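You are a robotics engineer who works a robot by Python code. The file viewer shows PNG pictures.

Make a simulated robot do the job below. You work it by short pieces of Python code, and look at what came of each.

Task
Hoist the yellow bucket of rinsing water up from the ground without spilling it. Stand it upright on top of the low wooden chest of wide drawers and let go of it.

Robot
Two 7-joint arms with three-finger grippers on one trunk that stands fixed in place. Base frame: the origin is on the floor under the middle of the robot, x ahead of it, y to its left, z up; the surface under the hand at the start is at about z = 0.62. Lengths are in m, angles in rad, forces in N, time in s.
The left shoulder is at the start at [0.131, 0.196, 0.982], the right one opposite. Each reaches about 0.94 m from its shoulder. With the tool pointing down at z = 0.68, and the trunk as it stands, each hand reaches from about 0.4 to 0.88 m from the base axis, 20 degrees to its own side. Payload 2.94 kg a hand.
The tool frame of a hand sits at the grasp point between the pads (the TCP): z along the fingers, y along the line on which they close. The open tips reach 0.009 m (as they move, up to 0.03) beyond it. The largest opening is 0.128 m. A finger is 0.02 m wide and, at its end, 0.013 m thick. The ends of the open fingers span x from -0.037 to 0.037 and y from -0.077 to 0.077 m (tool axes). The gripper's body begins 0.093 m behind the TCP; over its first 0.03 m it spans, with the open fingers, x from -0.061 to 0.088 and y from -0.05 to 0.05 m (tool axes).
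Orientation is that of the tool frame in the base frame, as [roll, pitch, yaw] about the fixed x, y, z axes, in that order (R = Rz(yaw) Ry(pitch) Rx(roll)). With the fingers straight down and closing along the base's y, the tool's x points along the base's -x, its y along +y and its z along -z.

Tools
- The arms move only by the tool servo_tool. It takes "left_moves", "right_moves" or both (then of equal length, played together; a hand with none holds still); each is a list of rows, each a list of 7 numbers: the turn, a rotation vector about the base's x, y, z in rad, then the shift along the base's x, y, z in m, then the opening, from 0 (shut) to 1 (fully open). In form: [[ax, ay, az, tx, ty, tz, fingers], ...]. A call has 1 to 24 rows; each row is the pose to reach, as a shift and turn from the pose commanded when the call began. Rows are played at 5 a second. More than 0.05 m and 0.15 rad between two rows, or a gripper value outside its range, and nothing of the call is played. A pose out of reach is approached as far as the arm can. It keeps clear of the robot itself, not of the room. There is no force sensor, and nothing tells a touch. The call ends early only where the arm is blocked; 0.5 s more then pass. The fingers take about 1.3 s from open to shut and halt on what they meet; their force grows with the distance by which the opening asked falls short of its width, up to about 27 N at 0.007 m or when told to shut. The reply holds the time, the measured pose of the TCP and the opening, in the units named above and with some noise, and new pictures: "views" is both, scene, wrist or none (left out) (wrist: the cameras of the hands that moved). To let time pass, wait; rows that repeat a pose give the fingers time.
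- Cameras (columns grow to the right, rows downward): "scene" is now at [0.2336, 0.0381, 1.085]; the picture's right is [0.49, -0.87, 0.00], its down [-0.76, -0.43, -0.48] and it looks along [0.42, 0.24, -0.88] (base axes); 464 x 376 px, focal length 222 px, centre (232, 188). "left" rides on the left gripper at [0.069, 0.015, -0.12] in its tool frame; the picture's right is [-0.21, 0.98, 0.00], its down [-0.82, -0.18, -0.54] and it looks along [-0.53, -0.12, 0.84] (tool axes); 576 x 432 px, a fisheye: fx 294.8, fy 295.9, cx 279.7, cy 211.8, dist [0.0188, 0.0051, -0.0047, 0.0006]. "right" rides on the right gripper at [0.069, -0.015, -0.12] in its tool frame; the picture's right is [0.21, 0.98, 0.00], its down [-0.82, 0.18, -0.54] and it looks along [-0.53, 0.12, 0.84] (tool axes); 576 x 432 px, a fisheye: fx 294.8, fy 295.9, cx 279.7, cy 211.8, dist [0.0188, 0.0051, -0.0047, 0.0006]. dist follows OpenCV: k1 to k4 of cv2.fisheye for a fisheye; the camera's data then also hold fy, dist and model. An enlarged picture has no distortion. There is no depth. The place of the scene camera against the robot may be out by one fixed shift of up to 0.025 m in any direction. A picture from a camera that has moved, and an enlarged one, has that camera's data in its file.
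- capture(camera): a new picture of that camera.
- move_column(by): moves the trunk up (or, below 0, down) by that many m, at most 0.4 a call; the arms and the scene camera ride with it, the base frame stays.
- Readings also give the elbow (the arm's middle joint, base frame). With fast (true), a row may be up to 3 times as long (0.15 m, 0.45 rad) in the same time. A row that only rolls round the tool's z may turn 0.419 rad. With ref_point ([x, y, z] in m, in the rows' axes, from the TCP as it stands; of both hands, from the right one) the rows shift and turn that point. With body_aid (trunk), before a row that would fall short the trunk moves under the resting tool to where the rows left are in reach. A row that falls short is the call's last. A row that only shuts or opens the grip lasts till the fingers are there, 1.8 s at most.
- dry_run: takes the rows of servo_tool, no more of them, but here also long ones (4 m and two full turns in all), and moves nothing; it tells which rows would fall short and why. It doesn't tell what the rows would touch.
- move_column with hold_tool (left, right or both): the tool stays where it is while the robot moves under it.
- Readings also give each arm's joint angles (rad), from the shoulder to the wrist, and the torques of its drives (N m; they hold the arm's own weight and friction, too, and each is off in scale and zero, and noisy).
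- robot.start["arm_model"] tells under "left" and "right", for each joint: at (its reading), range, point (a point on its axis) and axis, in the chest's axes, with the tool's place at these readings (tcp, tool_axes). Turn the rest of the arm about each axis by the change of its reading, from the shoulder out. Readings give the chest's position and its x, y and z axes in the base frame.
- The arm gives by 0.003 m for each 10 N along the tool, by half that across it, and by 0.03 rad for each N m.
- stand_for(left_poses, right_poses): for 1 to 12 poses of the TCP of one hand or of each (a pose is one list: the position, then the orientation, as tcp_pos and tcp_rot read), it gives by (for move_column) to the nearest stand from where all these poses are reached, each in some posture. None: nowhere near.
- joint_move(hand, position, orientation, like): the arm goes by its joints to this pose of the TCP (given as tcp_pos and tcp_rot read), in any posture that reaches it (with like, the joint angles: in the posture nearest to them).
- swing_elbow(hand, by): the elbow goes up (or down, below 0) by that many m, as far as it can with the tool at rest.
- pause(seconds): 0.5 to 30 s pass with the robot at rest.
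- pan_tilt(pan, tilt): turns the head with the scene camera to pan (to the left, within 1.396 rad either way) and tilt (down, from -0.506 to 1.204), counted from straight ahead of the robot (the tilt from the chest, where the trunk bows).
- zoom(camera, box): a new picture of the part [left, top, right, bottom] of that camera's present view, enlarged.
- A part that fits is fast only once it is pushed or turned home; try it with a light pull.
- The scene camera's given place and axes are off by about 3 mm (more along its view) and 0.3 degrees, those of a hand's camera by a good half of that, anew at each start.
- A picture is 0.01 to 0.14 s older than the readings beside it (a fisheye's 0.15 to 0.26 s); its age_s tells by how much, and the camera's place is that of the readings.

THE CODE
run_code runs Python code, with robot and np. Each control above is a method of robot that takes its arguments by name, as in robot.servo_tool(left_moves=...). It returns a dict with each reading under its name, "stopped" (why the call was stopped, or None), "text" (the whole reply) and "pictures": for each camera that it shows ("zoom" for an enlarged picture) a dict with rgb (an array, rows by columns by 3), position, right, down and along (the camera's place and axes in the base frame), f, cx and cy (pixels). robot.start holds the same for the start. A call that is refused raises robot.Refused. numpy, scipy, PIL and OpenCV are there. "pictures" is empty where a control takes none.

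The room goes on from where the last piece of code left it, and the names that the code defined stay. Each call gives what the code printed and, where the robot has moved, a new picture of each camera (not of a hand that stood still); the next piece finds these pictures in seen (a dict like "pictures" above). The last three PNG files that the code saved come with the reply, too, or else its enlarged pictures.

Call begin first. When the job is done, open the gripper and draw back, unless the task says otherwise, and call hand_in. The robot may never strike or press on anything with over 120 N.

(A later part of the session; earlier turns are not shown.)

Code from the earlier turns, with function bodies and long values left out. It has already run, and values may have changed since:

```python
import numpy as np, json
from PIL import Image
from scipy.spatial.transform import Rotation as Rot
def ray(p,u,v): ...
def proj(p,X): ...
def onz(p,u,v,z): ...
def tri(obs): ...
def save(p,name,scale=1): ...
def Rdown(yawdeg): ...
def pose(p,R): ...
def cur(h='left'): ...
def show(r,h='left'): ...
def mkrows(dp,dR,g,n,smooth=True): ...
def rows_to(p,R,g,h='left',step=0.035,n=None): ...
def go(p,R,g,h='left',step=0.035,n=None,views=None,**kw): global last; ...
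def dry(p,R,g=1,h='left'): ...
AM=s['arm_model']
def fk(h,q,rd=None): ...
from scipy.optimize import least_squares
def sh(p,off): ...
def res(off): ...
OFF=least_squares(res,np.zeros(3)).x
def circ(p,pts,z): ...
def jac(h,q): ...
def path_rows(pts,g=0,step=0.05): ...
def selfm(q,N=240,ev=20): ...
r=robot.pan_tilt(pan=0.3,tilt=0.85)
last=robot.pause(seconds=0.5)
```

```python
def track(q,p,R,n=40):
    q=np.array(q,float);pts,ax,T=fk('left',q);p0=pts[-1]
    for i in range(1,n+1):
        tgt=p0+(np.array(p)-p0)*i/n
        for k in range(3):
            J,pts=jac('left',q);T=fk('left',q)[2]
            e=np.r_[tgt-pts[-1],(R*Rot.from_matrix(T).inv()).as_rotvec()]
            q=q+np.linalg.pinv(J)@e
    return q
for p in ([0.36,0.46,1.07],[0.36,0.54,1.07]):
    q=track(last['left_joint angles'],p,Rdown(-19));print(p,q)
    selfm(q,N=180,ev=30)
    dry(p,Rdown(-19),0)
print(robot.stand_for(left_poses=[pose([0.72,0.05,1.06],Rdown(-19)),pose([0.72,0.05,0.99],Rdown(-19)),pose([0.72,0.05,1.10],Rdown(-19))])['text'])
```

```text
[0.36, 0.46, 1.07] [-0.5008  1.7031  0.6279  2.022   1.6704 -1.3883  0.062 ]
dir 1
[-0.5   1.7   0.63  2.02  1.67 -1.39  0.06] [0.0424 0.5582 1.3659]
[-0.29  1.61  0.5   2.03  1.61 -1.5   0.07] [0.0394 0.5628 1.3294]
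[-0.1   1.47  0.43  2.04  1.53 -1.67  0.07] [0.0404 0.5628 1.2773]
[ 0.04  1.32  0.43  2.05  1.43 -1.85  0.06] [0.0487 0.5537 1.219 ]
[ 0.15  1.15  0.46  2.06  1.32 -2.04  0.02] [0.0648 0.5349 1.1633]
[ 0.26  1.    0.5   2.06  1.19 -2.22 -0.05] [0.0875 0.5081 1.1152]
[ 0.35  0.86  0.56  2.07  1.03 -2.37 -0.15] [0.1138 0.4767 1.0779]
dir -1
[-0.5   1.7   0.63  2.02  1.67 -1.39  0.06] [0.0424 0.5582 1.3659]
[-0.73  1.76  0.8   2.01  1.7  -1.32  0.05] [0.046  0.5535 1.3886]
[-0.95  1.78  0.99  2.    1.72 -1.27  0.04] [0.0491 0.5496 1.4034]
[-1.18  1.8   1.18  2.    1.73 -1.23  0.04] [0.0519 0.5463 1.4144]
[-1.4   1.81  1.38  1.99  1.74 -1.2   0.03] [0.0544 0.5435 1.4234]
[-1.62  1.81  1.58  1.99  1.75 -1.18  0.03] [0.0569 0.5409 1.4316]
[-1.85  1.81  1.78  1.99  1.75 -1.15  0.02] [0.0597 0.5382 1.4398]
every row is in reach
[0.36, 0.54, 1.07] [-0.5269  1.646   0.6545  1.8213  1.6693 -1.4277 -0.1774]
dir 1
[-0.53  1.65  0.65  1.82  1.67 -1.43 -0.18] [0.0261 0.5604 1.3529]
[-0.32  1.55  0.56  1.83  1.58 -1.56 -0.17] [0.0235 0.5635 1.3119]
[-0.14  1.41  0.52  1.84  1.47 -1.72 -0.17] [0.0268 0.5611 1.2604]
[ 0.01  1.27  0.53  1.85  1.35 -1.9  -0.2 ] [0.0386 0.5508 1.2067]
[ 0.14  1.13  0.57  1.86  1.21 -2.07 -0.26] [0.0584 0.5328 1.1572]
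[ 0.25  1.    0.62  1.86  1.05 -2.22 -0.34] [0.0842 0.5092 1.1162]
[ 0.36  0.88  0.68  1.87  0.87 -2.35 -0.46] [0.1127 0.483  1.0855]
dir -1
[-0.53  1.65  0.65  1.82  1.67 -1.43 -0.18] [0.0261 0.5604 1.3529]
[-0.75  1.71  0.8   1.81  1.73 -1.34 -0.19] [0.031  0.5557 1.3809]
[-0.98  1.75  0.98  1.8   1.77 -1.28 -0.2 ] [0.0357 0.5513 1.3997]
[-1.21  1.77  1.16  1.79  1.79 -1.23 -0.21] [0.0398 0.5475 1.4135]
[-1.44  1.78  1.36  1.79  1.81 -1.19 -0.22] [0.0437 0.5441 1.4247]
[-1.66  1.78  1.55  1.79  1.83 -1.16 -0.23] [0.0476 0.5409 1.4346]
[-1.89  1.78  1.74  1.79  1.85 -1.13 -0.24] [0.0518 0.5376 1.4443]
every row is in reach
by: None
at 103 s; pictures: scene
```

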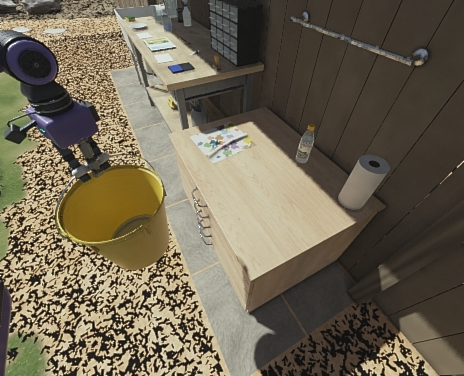

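```python
for xy in ([0.72,0.05],[0.70,0.04],[0.68,0.04],[0.66,0.04]):
    print(xy,[robot.stand_for(left_poses=[pose(xy+[z],Rdown(-19))])['text'] for z in (0.99,1.06,1.10)])
lo=np.array(AM['left']['range'])[:,0];hi=np.array(AM['left']['range'])[:,1]
def ik(p,R,q0,rd):
    def f(q):
        pts,ax,T=fk('left',q,rd)
        return np.r_[pts[-1]-p,0.3*(R*Rot.from_matrix(T).inv()).as_rotvec(),0.0005*(q-q0)]
    r=least_squares(f,q0,bounds=(lo,hi));pts=fk('left',r.x,rd)[0]
    return np.round(r.x,2),round(float(np.linalg.norm(r.fun[:6])),4),pts[3]
def chest(pos,a): return {'chest position':pos,'chest axes':[[a[0],0,a[1]],[0,1,0],[-a[1],0,a[0]]]}
CH={'.31':chest([0.0152,0,1.309],[0.965,-0.2622]),'.23':chest([0.0509,0,1.2206],[0.895,-0.446]),'0':chest([0.0962,0,1.0],[0.7697,-0.6384])}
for k in ('.31','.23'):
  for xy in ([0.72,0.05],[0.68,0.04]):
    for z in (1.0,1.06):
        print(k,xy,z,ik(np.array(xy+[z]),Rdown(-19),np.array([1.9,0.7,-0.6,1.0,1.7,-1.7,0.5]),CH[k]))
```

```text
[0.72, 0.05] ['by: -0.2', 'by: None', 'by: None']
[0.7, 0.04] ['by: -0.1', 'by: -0.1', 'by: None']
[0.68, 0.04] ['by: -0.1', 'by: -0.1', 'by: -0.1']
[0.66, 0.04] ['by: -0.1', 'by: -0.1', 'by: -0.1']
.31 [0.72, 0.05] 1.0 (array([ 1.61,  0.44, -1.07,  0.7 ,  1.31, -1.54,  0.23]), 0.0, array([0.4206, 0.2047, 1.2559]))
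.31 [0.72, 0.05] 1.06 (array([ 1.67,  0.48, -1.04,  0.75,  1.34, -1.63,  0.26]), 0.0, array([0.4242, 0.2121, 1.2854]))
.31 [0.68, 0.04] 1.0 (array([ 1.54,  0.54, -1.07,  1.01,  1.31, -1.58,  0.42]), 0.0, array([0.4142, 0.2478, 1.2444]))
.31 [0.68, 0.04] 1.06 (array([ 1.61,  0.57, -1.04,  1.05,  1.35, -1.66,  0.44]), 0.0, array([0.4185, 0.252 , 1.274 ]))
.23 [0.72, 0.05] 1.0 (array([ 1.82,  0.65, -0.98,  1.05,  1.34, -1.73,  0.42]), 0.0, array([0.4567, 0.2558, 1.1905]))
.23 [0.72, 0.05] 1.06 (array([ 1.9 ,  0.66, -0.96,  1.03,  1.37, -1.82,  0.42]), 0.0, array([0.4594, 0.2508, 1.2224]))
.23 [0.68, 0.04] 1.0 (array([ 1.77,  0.7 , -0.96,  1.27,  1.36, -1.77,  0.57]), 0.0, array([0.4501, 0.2802, 1.1797]))
.23 [0.68, 0.04] 1.06 (array([ 1.85,  0.72, -0.93,  1.25,  1.4 , -1.85,  0.57]), 0.0, array([0.4541, 0.2753, 1.2112]))
at 103 s; pictures: scene
```

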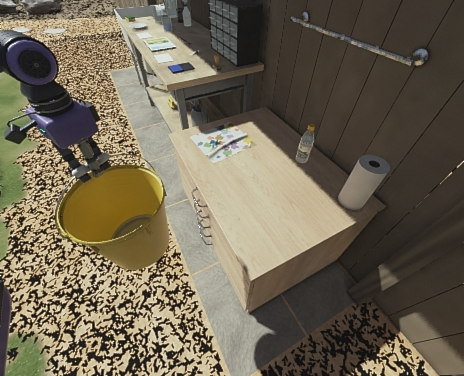

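```python
go([0.36,0.46,1.07],Rdown(-19),0,n=12)
last=robot.swing_elbow(hand='left',by=-0.16);show(last)
last=robot.pause(seconds=0.5)
TGT=[0.685,0.035,1.06]
dry(TGT,Rdown(-19),0)
```

```text
stopped: None t 106.3
  left tcp_pos [0.3596, 0.459, 1.0699]
  left tcp_rot [-3.141, -0.006, 2.814]
  left width 0.0188
  left joint angles [-0.459, 1.691, 0.604, 2.021, 1.667, -1.412, 0.068]
  left joint torques [8.82, 11.96, 12.46, -0.33, 0.06, 0.14, 0.0]
  left elbow [0.0402, 0.5582, 1.3614]
  chest [0.0165, 0.0014, 1.3074] [0.964, -0.0001, -0.2659] travel [-0.51, 0.037]
stopped: None t 107.8
  left tcp_pos [0.3598, 0.4603, 1.0697]
  left tcp_rot [-3.139, 0.0, 2.814]
  left width 0.0188
  left joint angles [0.07, 1.278, 0.436, 2.053, 1.407, -1.904, 0.054]
  left joint torques [9.39, 18.36, 11.01, 2.56, 0.04, 0.07, 0.0]
  left elbow [0.0503, 0.549, 1.2052]
  chest [0.0161, 0.0017, 1.3078] [0.9643, -0.0002, -0.2647] travel [-0.51, 0.037]
every row is in reach
at 108 s; pictures: scene, left
```

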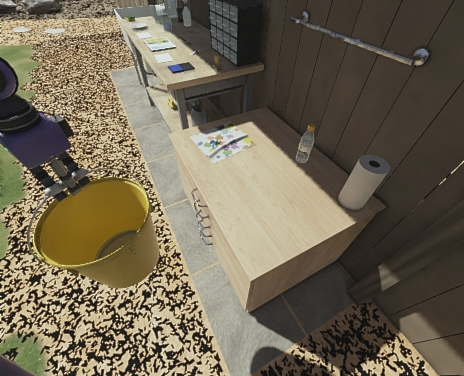

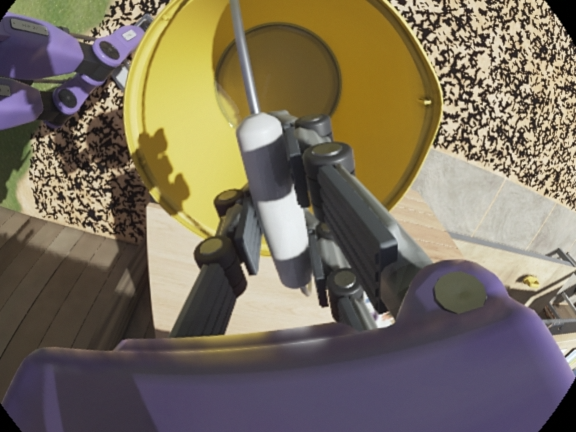

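```python
TGT=[0.685,0.035,1.07]
t1=robot.dry_run(left_moves=path_rows([TGT,[0.685,0.035,0.98]],step=0.04))['text'];print(t1)
rows=rows_to(TGT,Rdown(-19),0,n=24)
t2=robot.dry_run(left_moves=rows)['text'];print(t2)
if 'every row' in t1 and 'every row' in t2:
    last=robot.servo_tool(left_moves=rows);show(last)
    last=robot.pause(seconds=1.0);show(last)
```

```text
every row is in reach
every row is in reach
stopped: None t 114.4
  left tcp_pos [0.6863, 0.0361, 1.0709]
  left tcp_rot [-3.141, 0.009, 2.81]
  left width 0.0188
  left joint angles [1.597, 0.532, -0.929, 1.012, 1.265, -1.719, 0.414]
  left joint torques [33.69, 8.08, 9.86, 3.74, -0.01, -0.36, -0.07]
  left elbow [0.4224, 0.24, 1.2657]
  chest [0.0155, 0.0001, 1.3088] [0.9645, 0.0, -0.2641] travel [-0.51, 0.037]
stopped: None t 115.4
  left tcp_pos [0.6861, 0.0361, 1.0708]
  left tcp_rot [3.141, 0.009, 2.81]
  left width 0.0188
  left joint angles [1.595, 0.534, -0.93, 1.016, 1.264, -1.719, 0.415]
  left joint torques [33.43, 8.2, 9.92, 4.23, -0.01, -0.21, -0.01]
  left elbow [0.4187, 0.2425, 1.2662]
  chest [0.0156, -0.0002, 1.3088] [0.9645, 0.0, -0.2641] travel [-0.51, 0.037]
at 115 s; pictures: scene, left
```

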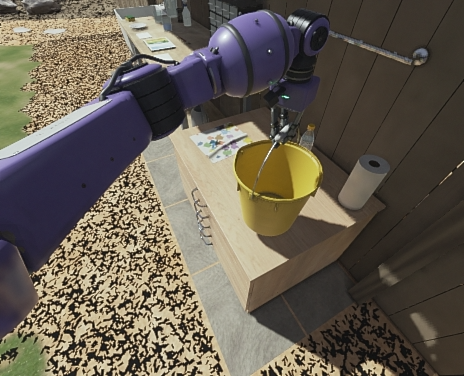

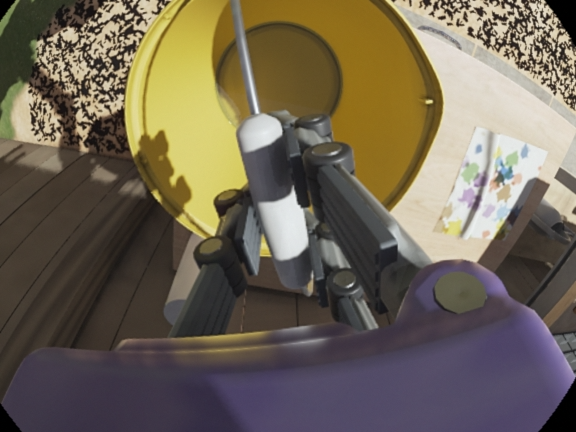

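```python
from PIL import ImageDraw
go([0.688,0.036,1.016],Rdown(-19),0,n=10)
Ts=[]
for i in range(3):
    last=robot.pause(seconds=0.5);Ts.append(last['left_joint torques'])
print(np.mean(Ts,0))
def overlay(name,z0=0.62):
    z=robot.zoom(camera='scene',box=[205,110,355,290])['pictures']['zoom']
    im=Image.fromarray(z['rgb'].astype('uint8')).resize((z['rgb'].shape[1]*2,z['rgb'].shape[0]*2),Image.LANCZOS);d=ImageDraw.Draw(im)
    p0,_=cur();t=np.linspace(0,2*np.pi,40)
    for rr,zz in ((0.10,z0),(0.14,z0+0.262)):
        for u,v in proj(sh(z,OFF),np.c_[p0[0]+rr*np.cos(t),p0[1]+rr*np.sin(t),0*t+zz])*2: d.ellipse([u-1,v-1,u+1,v+1],fill=(255,0,0))
    im.save(name);return z
z=overlay('ov.png')
```

```text
stopped: None t 117.9
  left tcp_pos [0.6872, 0.0365, 1.0152]
  left tcp_rot [-3.141, -0.011, 2.811]
  left width 0.0188
  left joint angles [1.548, 0.497, -0.967, 0.955, 1.244, -1.648, 0.382]
  left joint torques [33.54, 8.68, 9.42, 4.44, -0.09, 0.05, -0.03]
  left elbow [0.4167, 0.2341, 1.2407]
  chest [0.0158, -0.001, 1.3074] [0.9638, 0.0, -0.2666] travel [-0.51, 0.037]
[33.3033  8.3067  9.48    3.88   -0.0133 -0.3    -0.0333]
at 120 s; pictures: scene, left, ov.png
```

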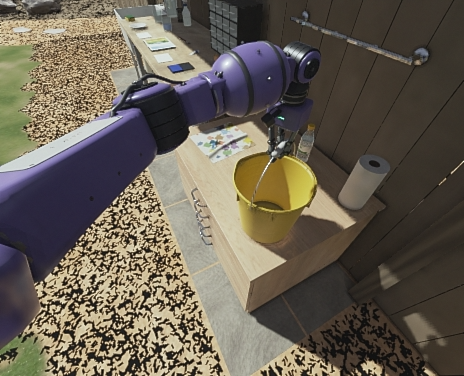

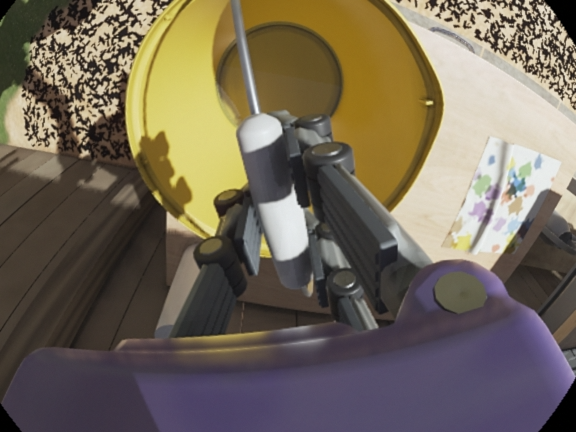

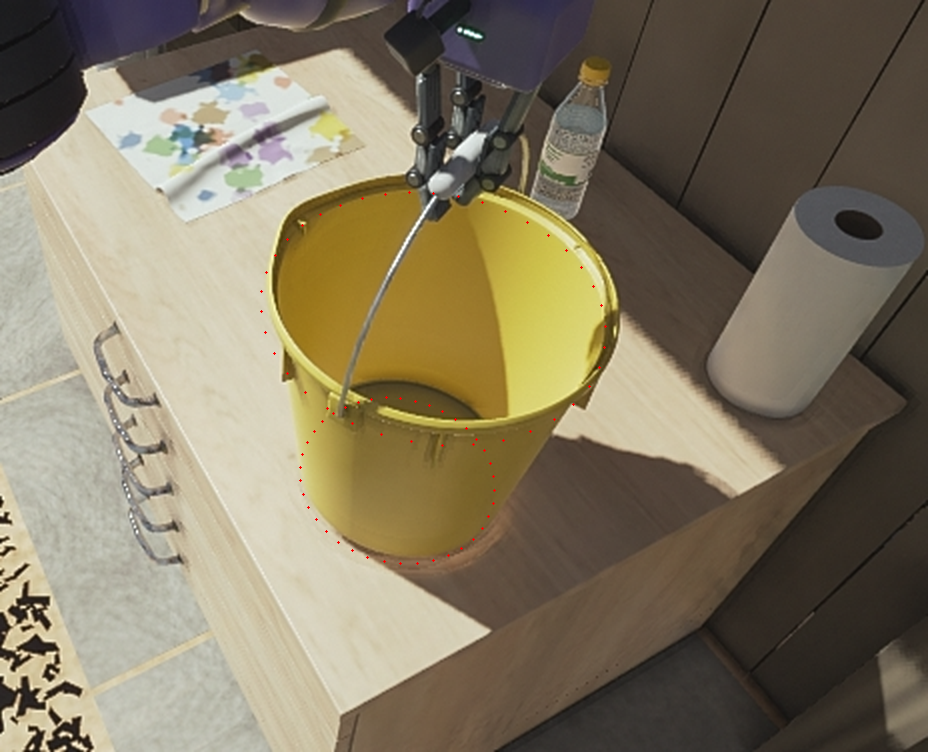

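```python
Tref=np.mean(Ts,0)
J,_=jac('left',last['left_joint angles']);Jz=J[2];print(Jz)
for i in range(8):
    robot.servo_tool(left_moves=[[0,0,0,0,0,-0.0015,0],[0,0,0,0,0,-0.003,0]])
    T=[]
    for k in range(3):
        last=robot.pause(seconds=0.5);T.append(last['left_joint torques'])
    T=np.mean(T,0);F=Jz@(T-Tref)/(Jz@Jz)
    print(last['left_tcp_pos'],last['left_tcp_rot'],last['left_width'],np.round(T,1),'dF',round(F,1))
    if F<-6: break
z=overlay('ov.png')
```

```text
[ 0.6308  0.142   0.2727  0.1108 -0.0003 -0.0006 -0.    ]
[0.6875, 0.0366, 1.0138] [3.141, -0.002, 2.809] 0.0188 [33.3  8.4  9.4  4.1 -0.1 -0.2 -0. ] dF 0.0
[0.6863, 0.0369, 1.0102] [-3.14, -0.011, 2.808] 0.0188 [33.8  8.3  9.2  4.4 -0.1 -0.  -0. ] dF 0.5
[0.6861, 0.0365, 1.0074] [3.141, -0.001, 2.809] 0.0188 [33.3  8.   9.5  4.   0.  -0.3 -0.1] dF -0.0
[0.6855, 0.0367, 1.0053] [3.141, -0.001, 2.809] 0.0188 [33.3  8.   9.4  4.2  0.  -0.3 -0. ] dF -0.1
[0.6867, 0.0363, 1.0009] [-3.141, -0.008, 2.807] 0.0188 [33.   8.5  9.   4.3 -0.1  0.1  0. ] dF -0.5
[0.6856, 0.0368, 1.0001] [-3.14, -0.007, 2.806] 0.0188 [30.5  7.2  7.9  4.   0.1 -0.4 -0. ] dF -4.7
[0.6856, 0.0367, 1.0001] [3.141, -0.007, 2.806] 0.0188 [26.6  6.5  6.3  3.4  0.   0.1 -0. ] dF -10.6
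at 137 s; pictures: scene, left, ov.png
```

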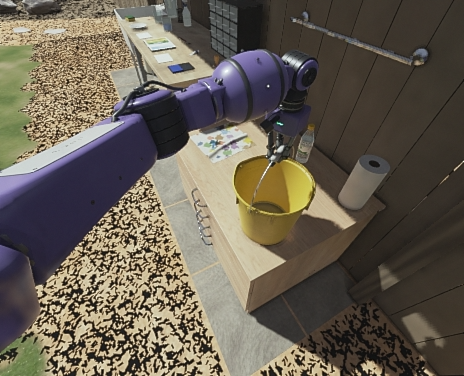

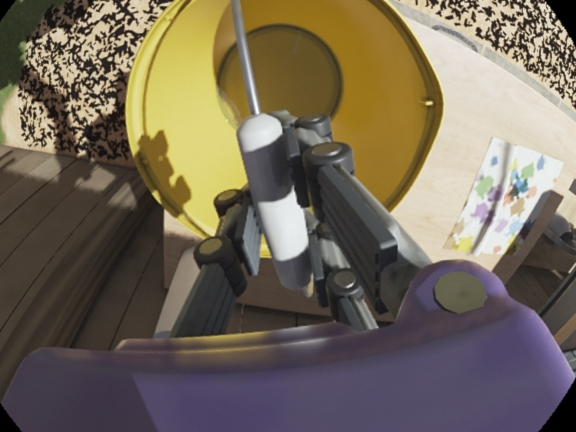

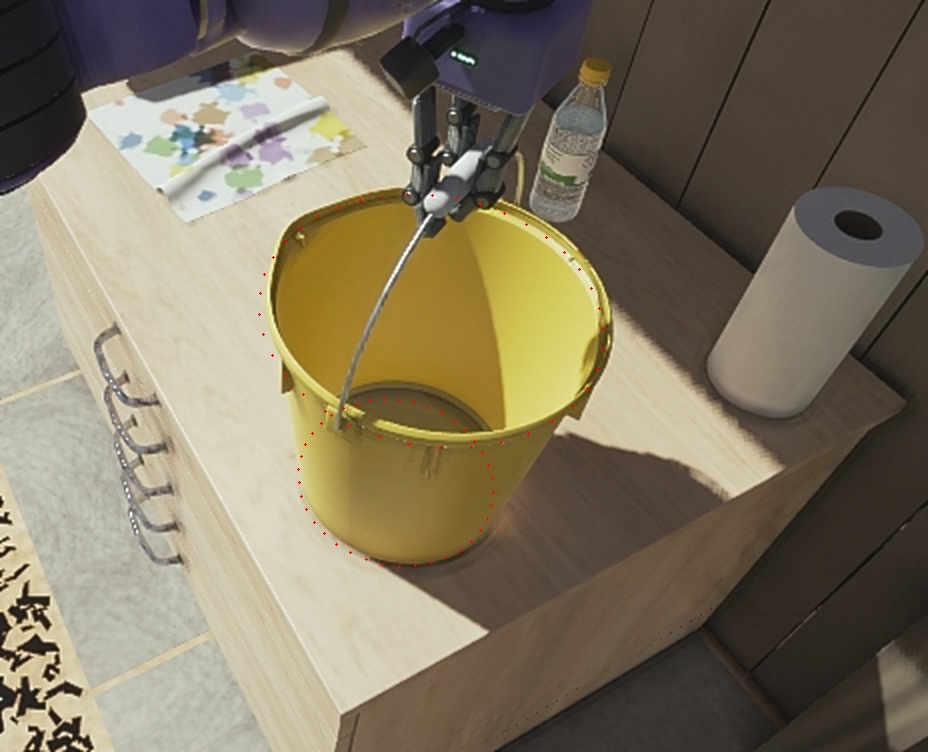

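```python
last=robot.servo_tool(left_moves=[[0,0,0,0,0,0,0.13],[0,0,0,0,0,0,0.2],[0,0,0,0,0,0.002,0.3],[0,0,0,0,0,0.003,0.45],[0,0,0,0,0,0.003,0.6]]);show(last)
last=robot.pause(seconds=1.0)
z=robot.zoom(camera='scene',box=[205,110,355,290])
dry([0.686,0.037,1.11],Rdown(-19),0.6)
```

```text
stopped: None t 139.5
  left tcp_pos [0.6871, 0.0353, 0.9976]
  left tcp_rot [3.139, -0.007, 2.806]
  left width 0.077
  left joint angles [1.525, 0.489, -0.97, 0.948, 1.227, -1.621, 0.375]
  left joint torques [28.57, 6.39, 6.89, 3.31, -0.02, -0.04, -0.07]
  left elbow [0.4138, 0.2344, 1.2333]
  chest [0.0136, 0.0006, 1.3069] [0.9641, 0.0, -0.2657] travel [-0.51, 0.037]
every row is in reach
at 140 s; pictures: scene, left, 194_zoom.png
```

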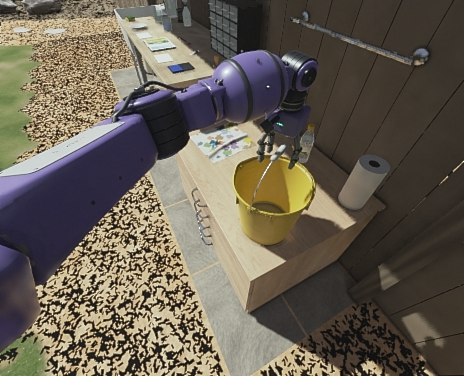

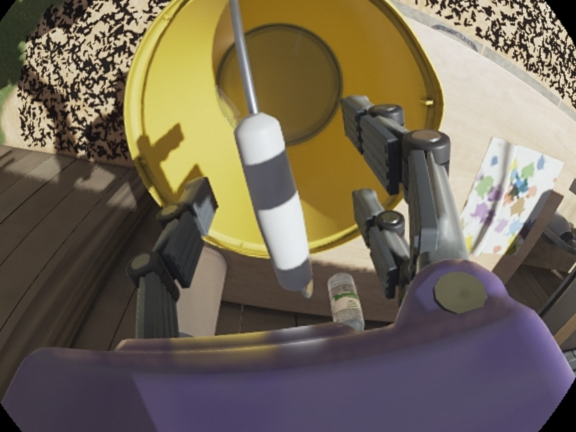

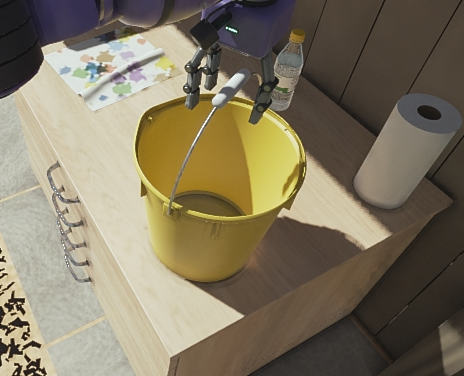

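```python
last=robot.servo_tool(left_moves=[[0,0,0,0,0,0,1]]*2)
go([0.682,0.037,1.11],Rdown(-19),1,n=10)
t=dry([0.50,0.36,1.13],Rdown(-19),1)['text']
if 'every row' in t and last['left_tcp_pos'][2]>1.09:
    go([0.50,0.36,1.13],Rdown(-19),1,n=18)
last=robot.pause(seconds=2.0)
c=robot.capture(camera='scene')['pictures']['scene'];save(c,'end.png',2)
z=robot.zoom(camera='scene',box=[205,110,355,290])['pictures']['zoom'];save(z,'endz.png',2)
```

```text
stopped: None t 144.1
  left tcp_pos [0.6805, 0.0377, 1.1108]
  left tcp_rot [-3.14, -0.005, 2.808]
  left width 0.1277
  left joint angles [1.648, 0.555, -0.92, 1.026, 1.304, -1.784, 0.424]
  left joint torques [28.65, 6.95, 7.2, 2.58, -0.06, -0.12, -0.09]
  left elbow [0.4196, 0.2399, 1.2832]
  chest [0.0132, 0.0006, 1.3075] [0.9646, 0.0, -0.2638] travel [-0.51, 0.037]
every row is in reach
stopped: None t 148.0
  left tcp_pos [0.5023, 0.3616, 1.1294]
  left tcp_rot [3.14, 0.002, 2.808]
  left width 0.1277
  left joint angles [1.143, 1.522, -0.705, 1.826, 1.651, -1.665, 0.272]
  left joint torques [15.3, 13.15, 9.88, 0.12, -0.03, -0.05, -0.01]
  left elbow [0.2083, 0.5234, 1.3357]
  chest [0.0135, 0.0007, 1.3072] [0.9643, 0.0, -0.2647] travel [-0.51, 0.037]
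at 150 s; pictures: scene, left, end.png, endz.png
```

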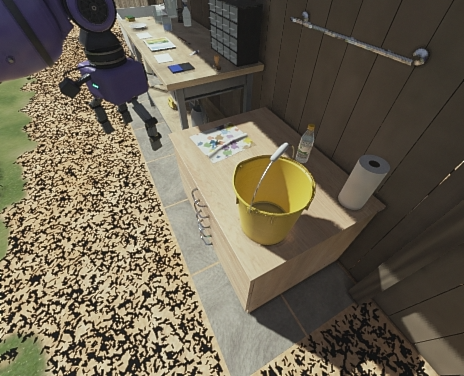

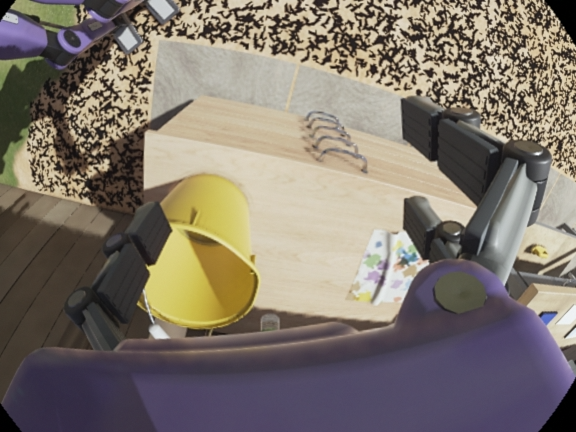

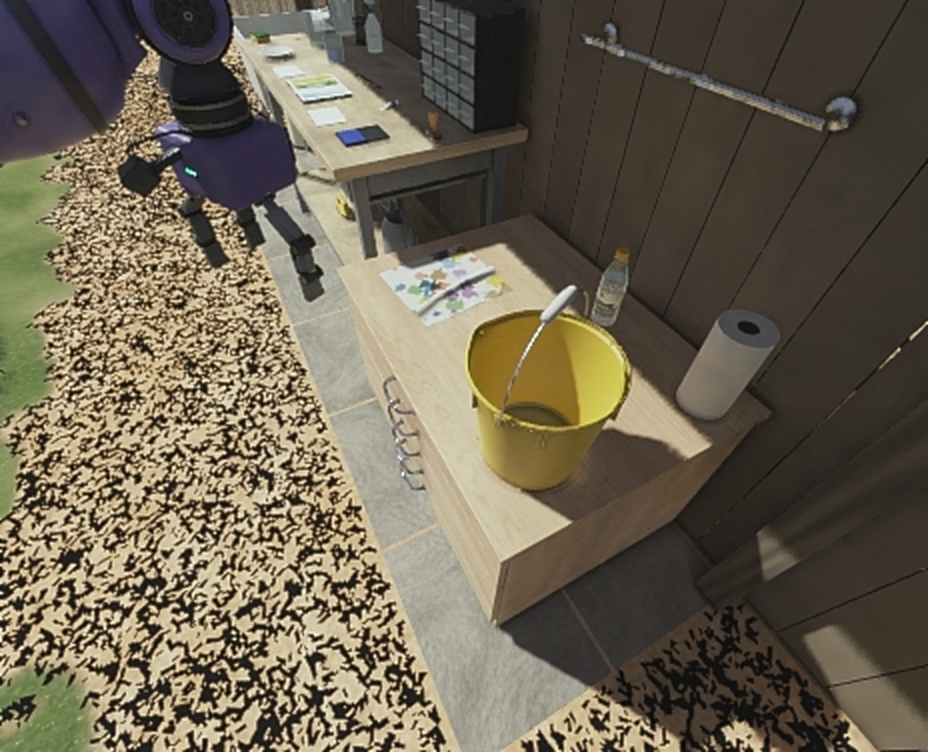

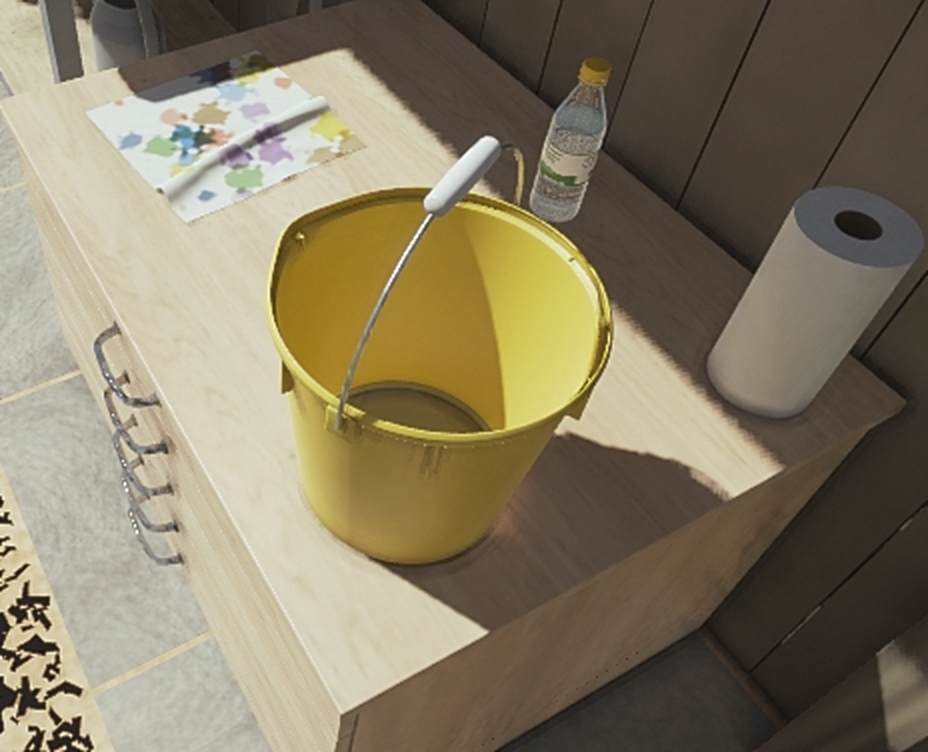

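Request:
hand_in()

```text
Handed in.
```

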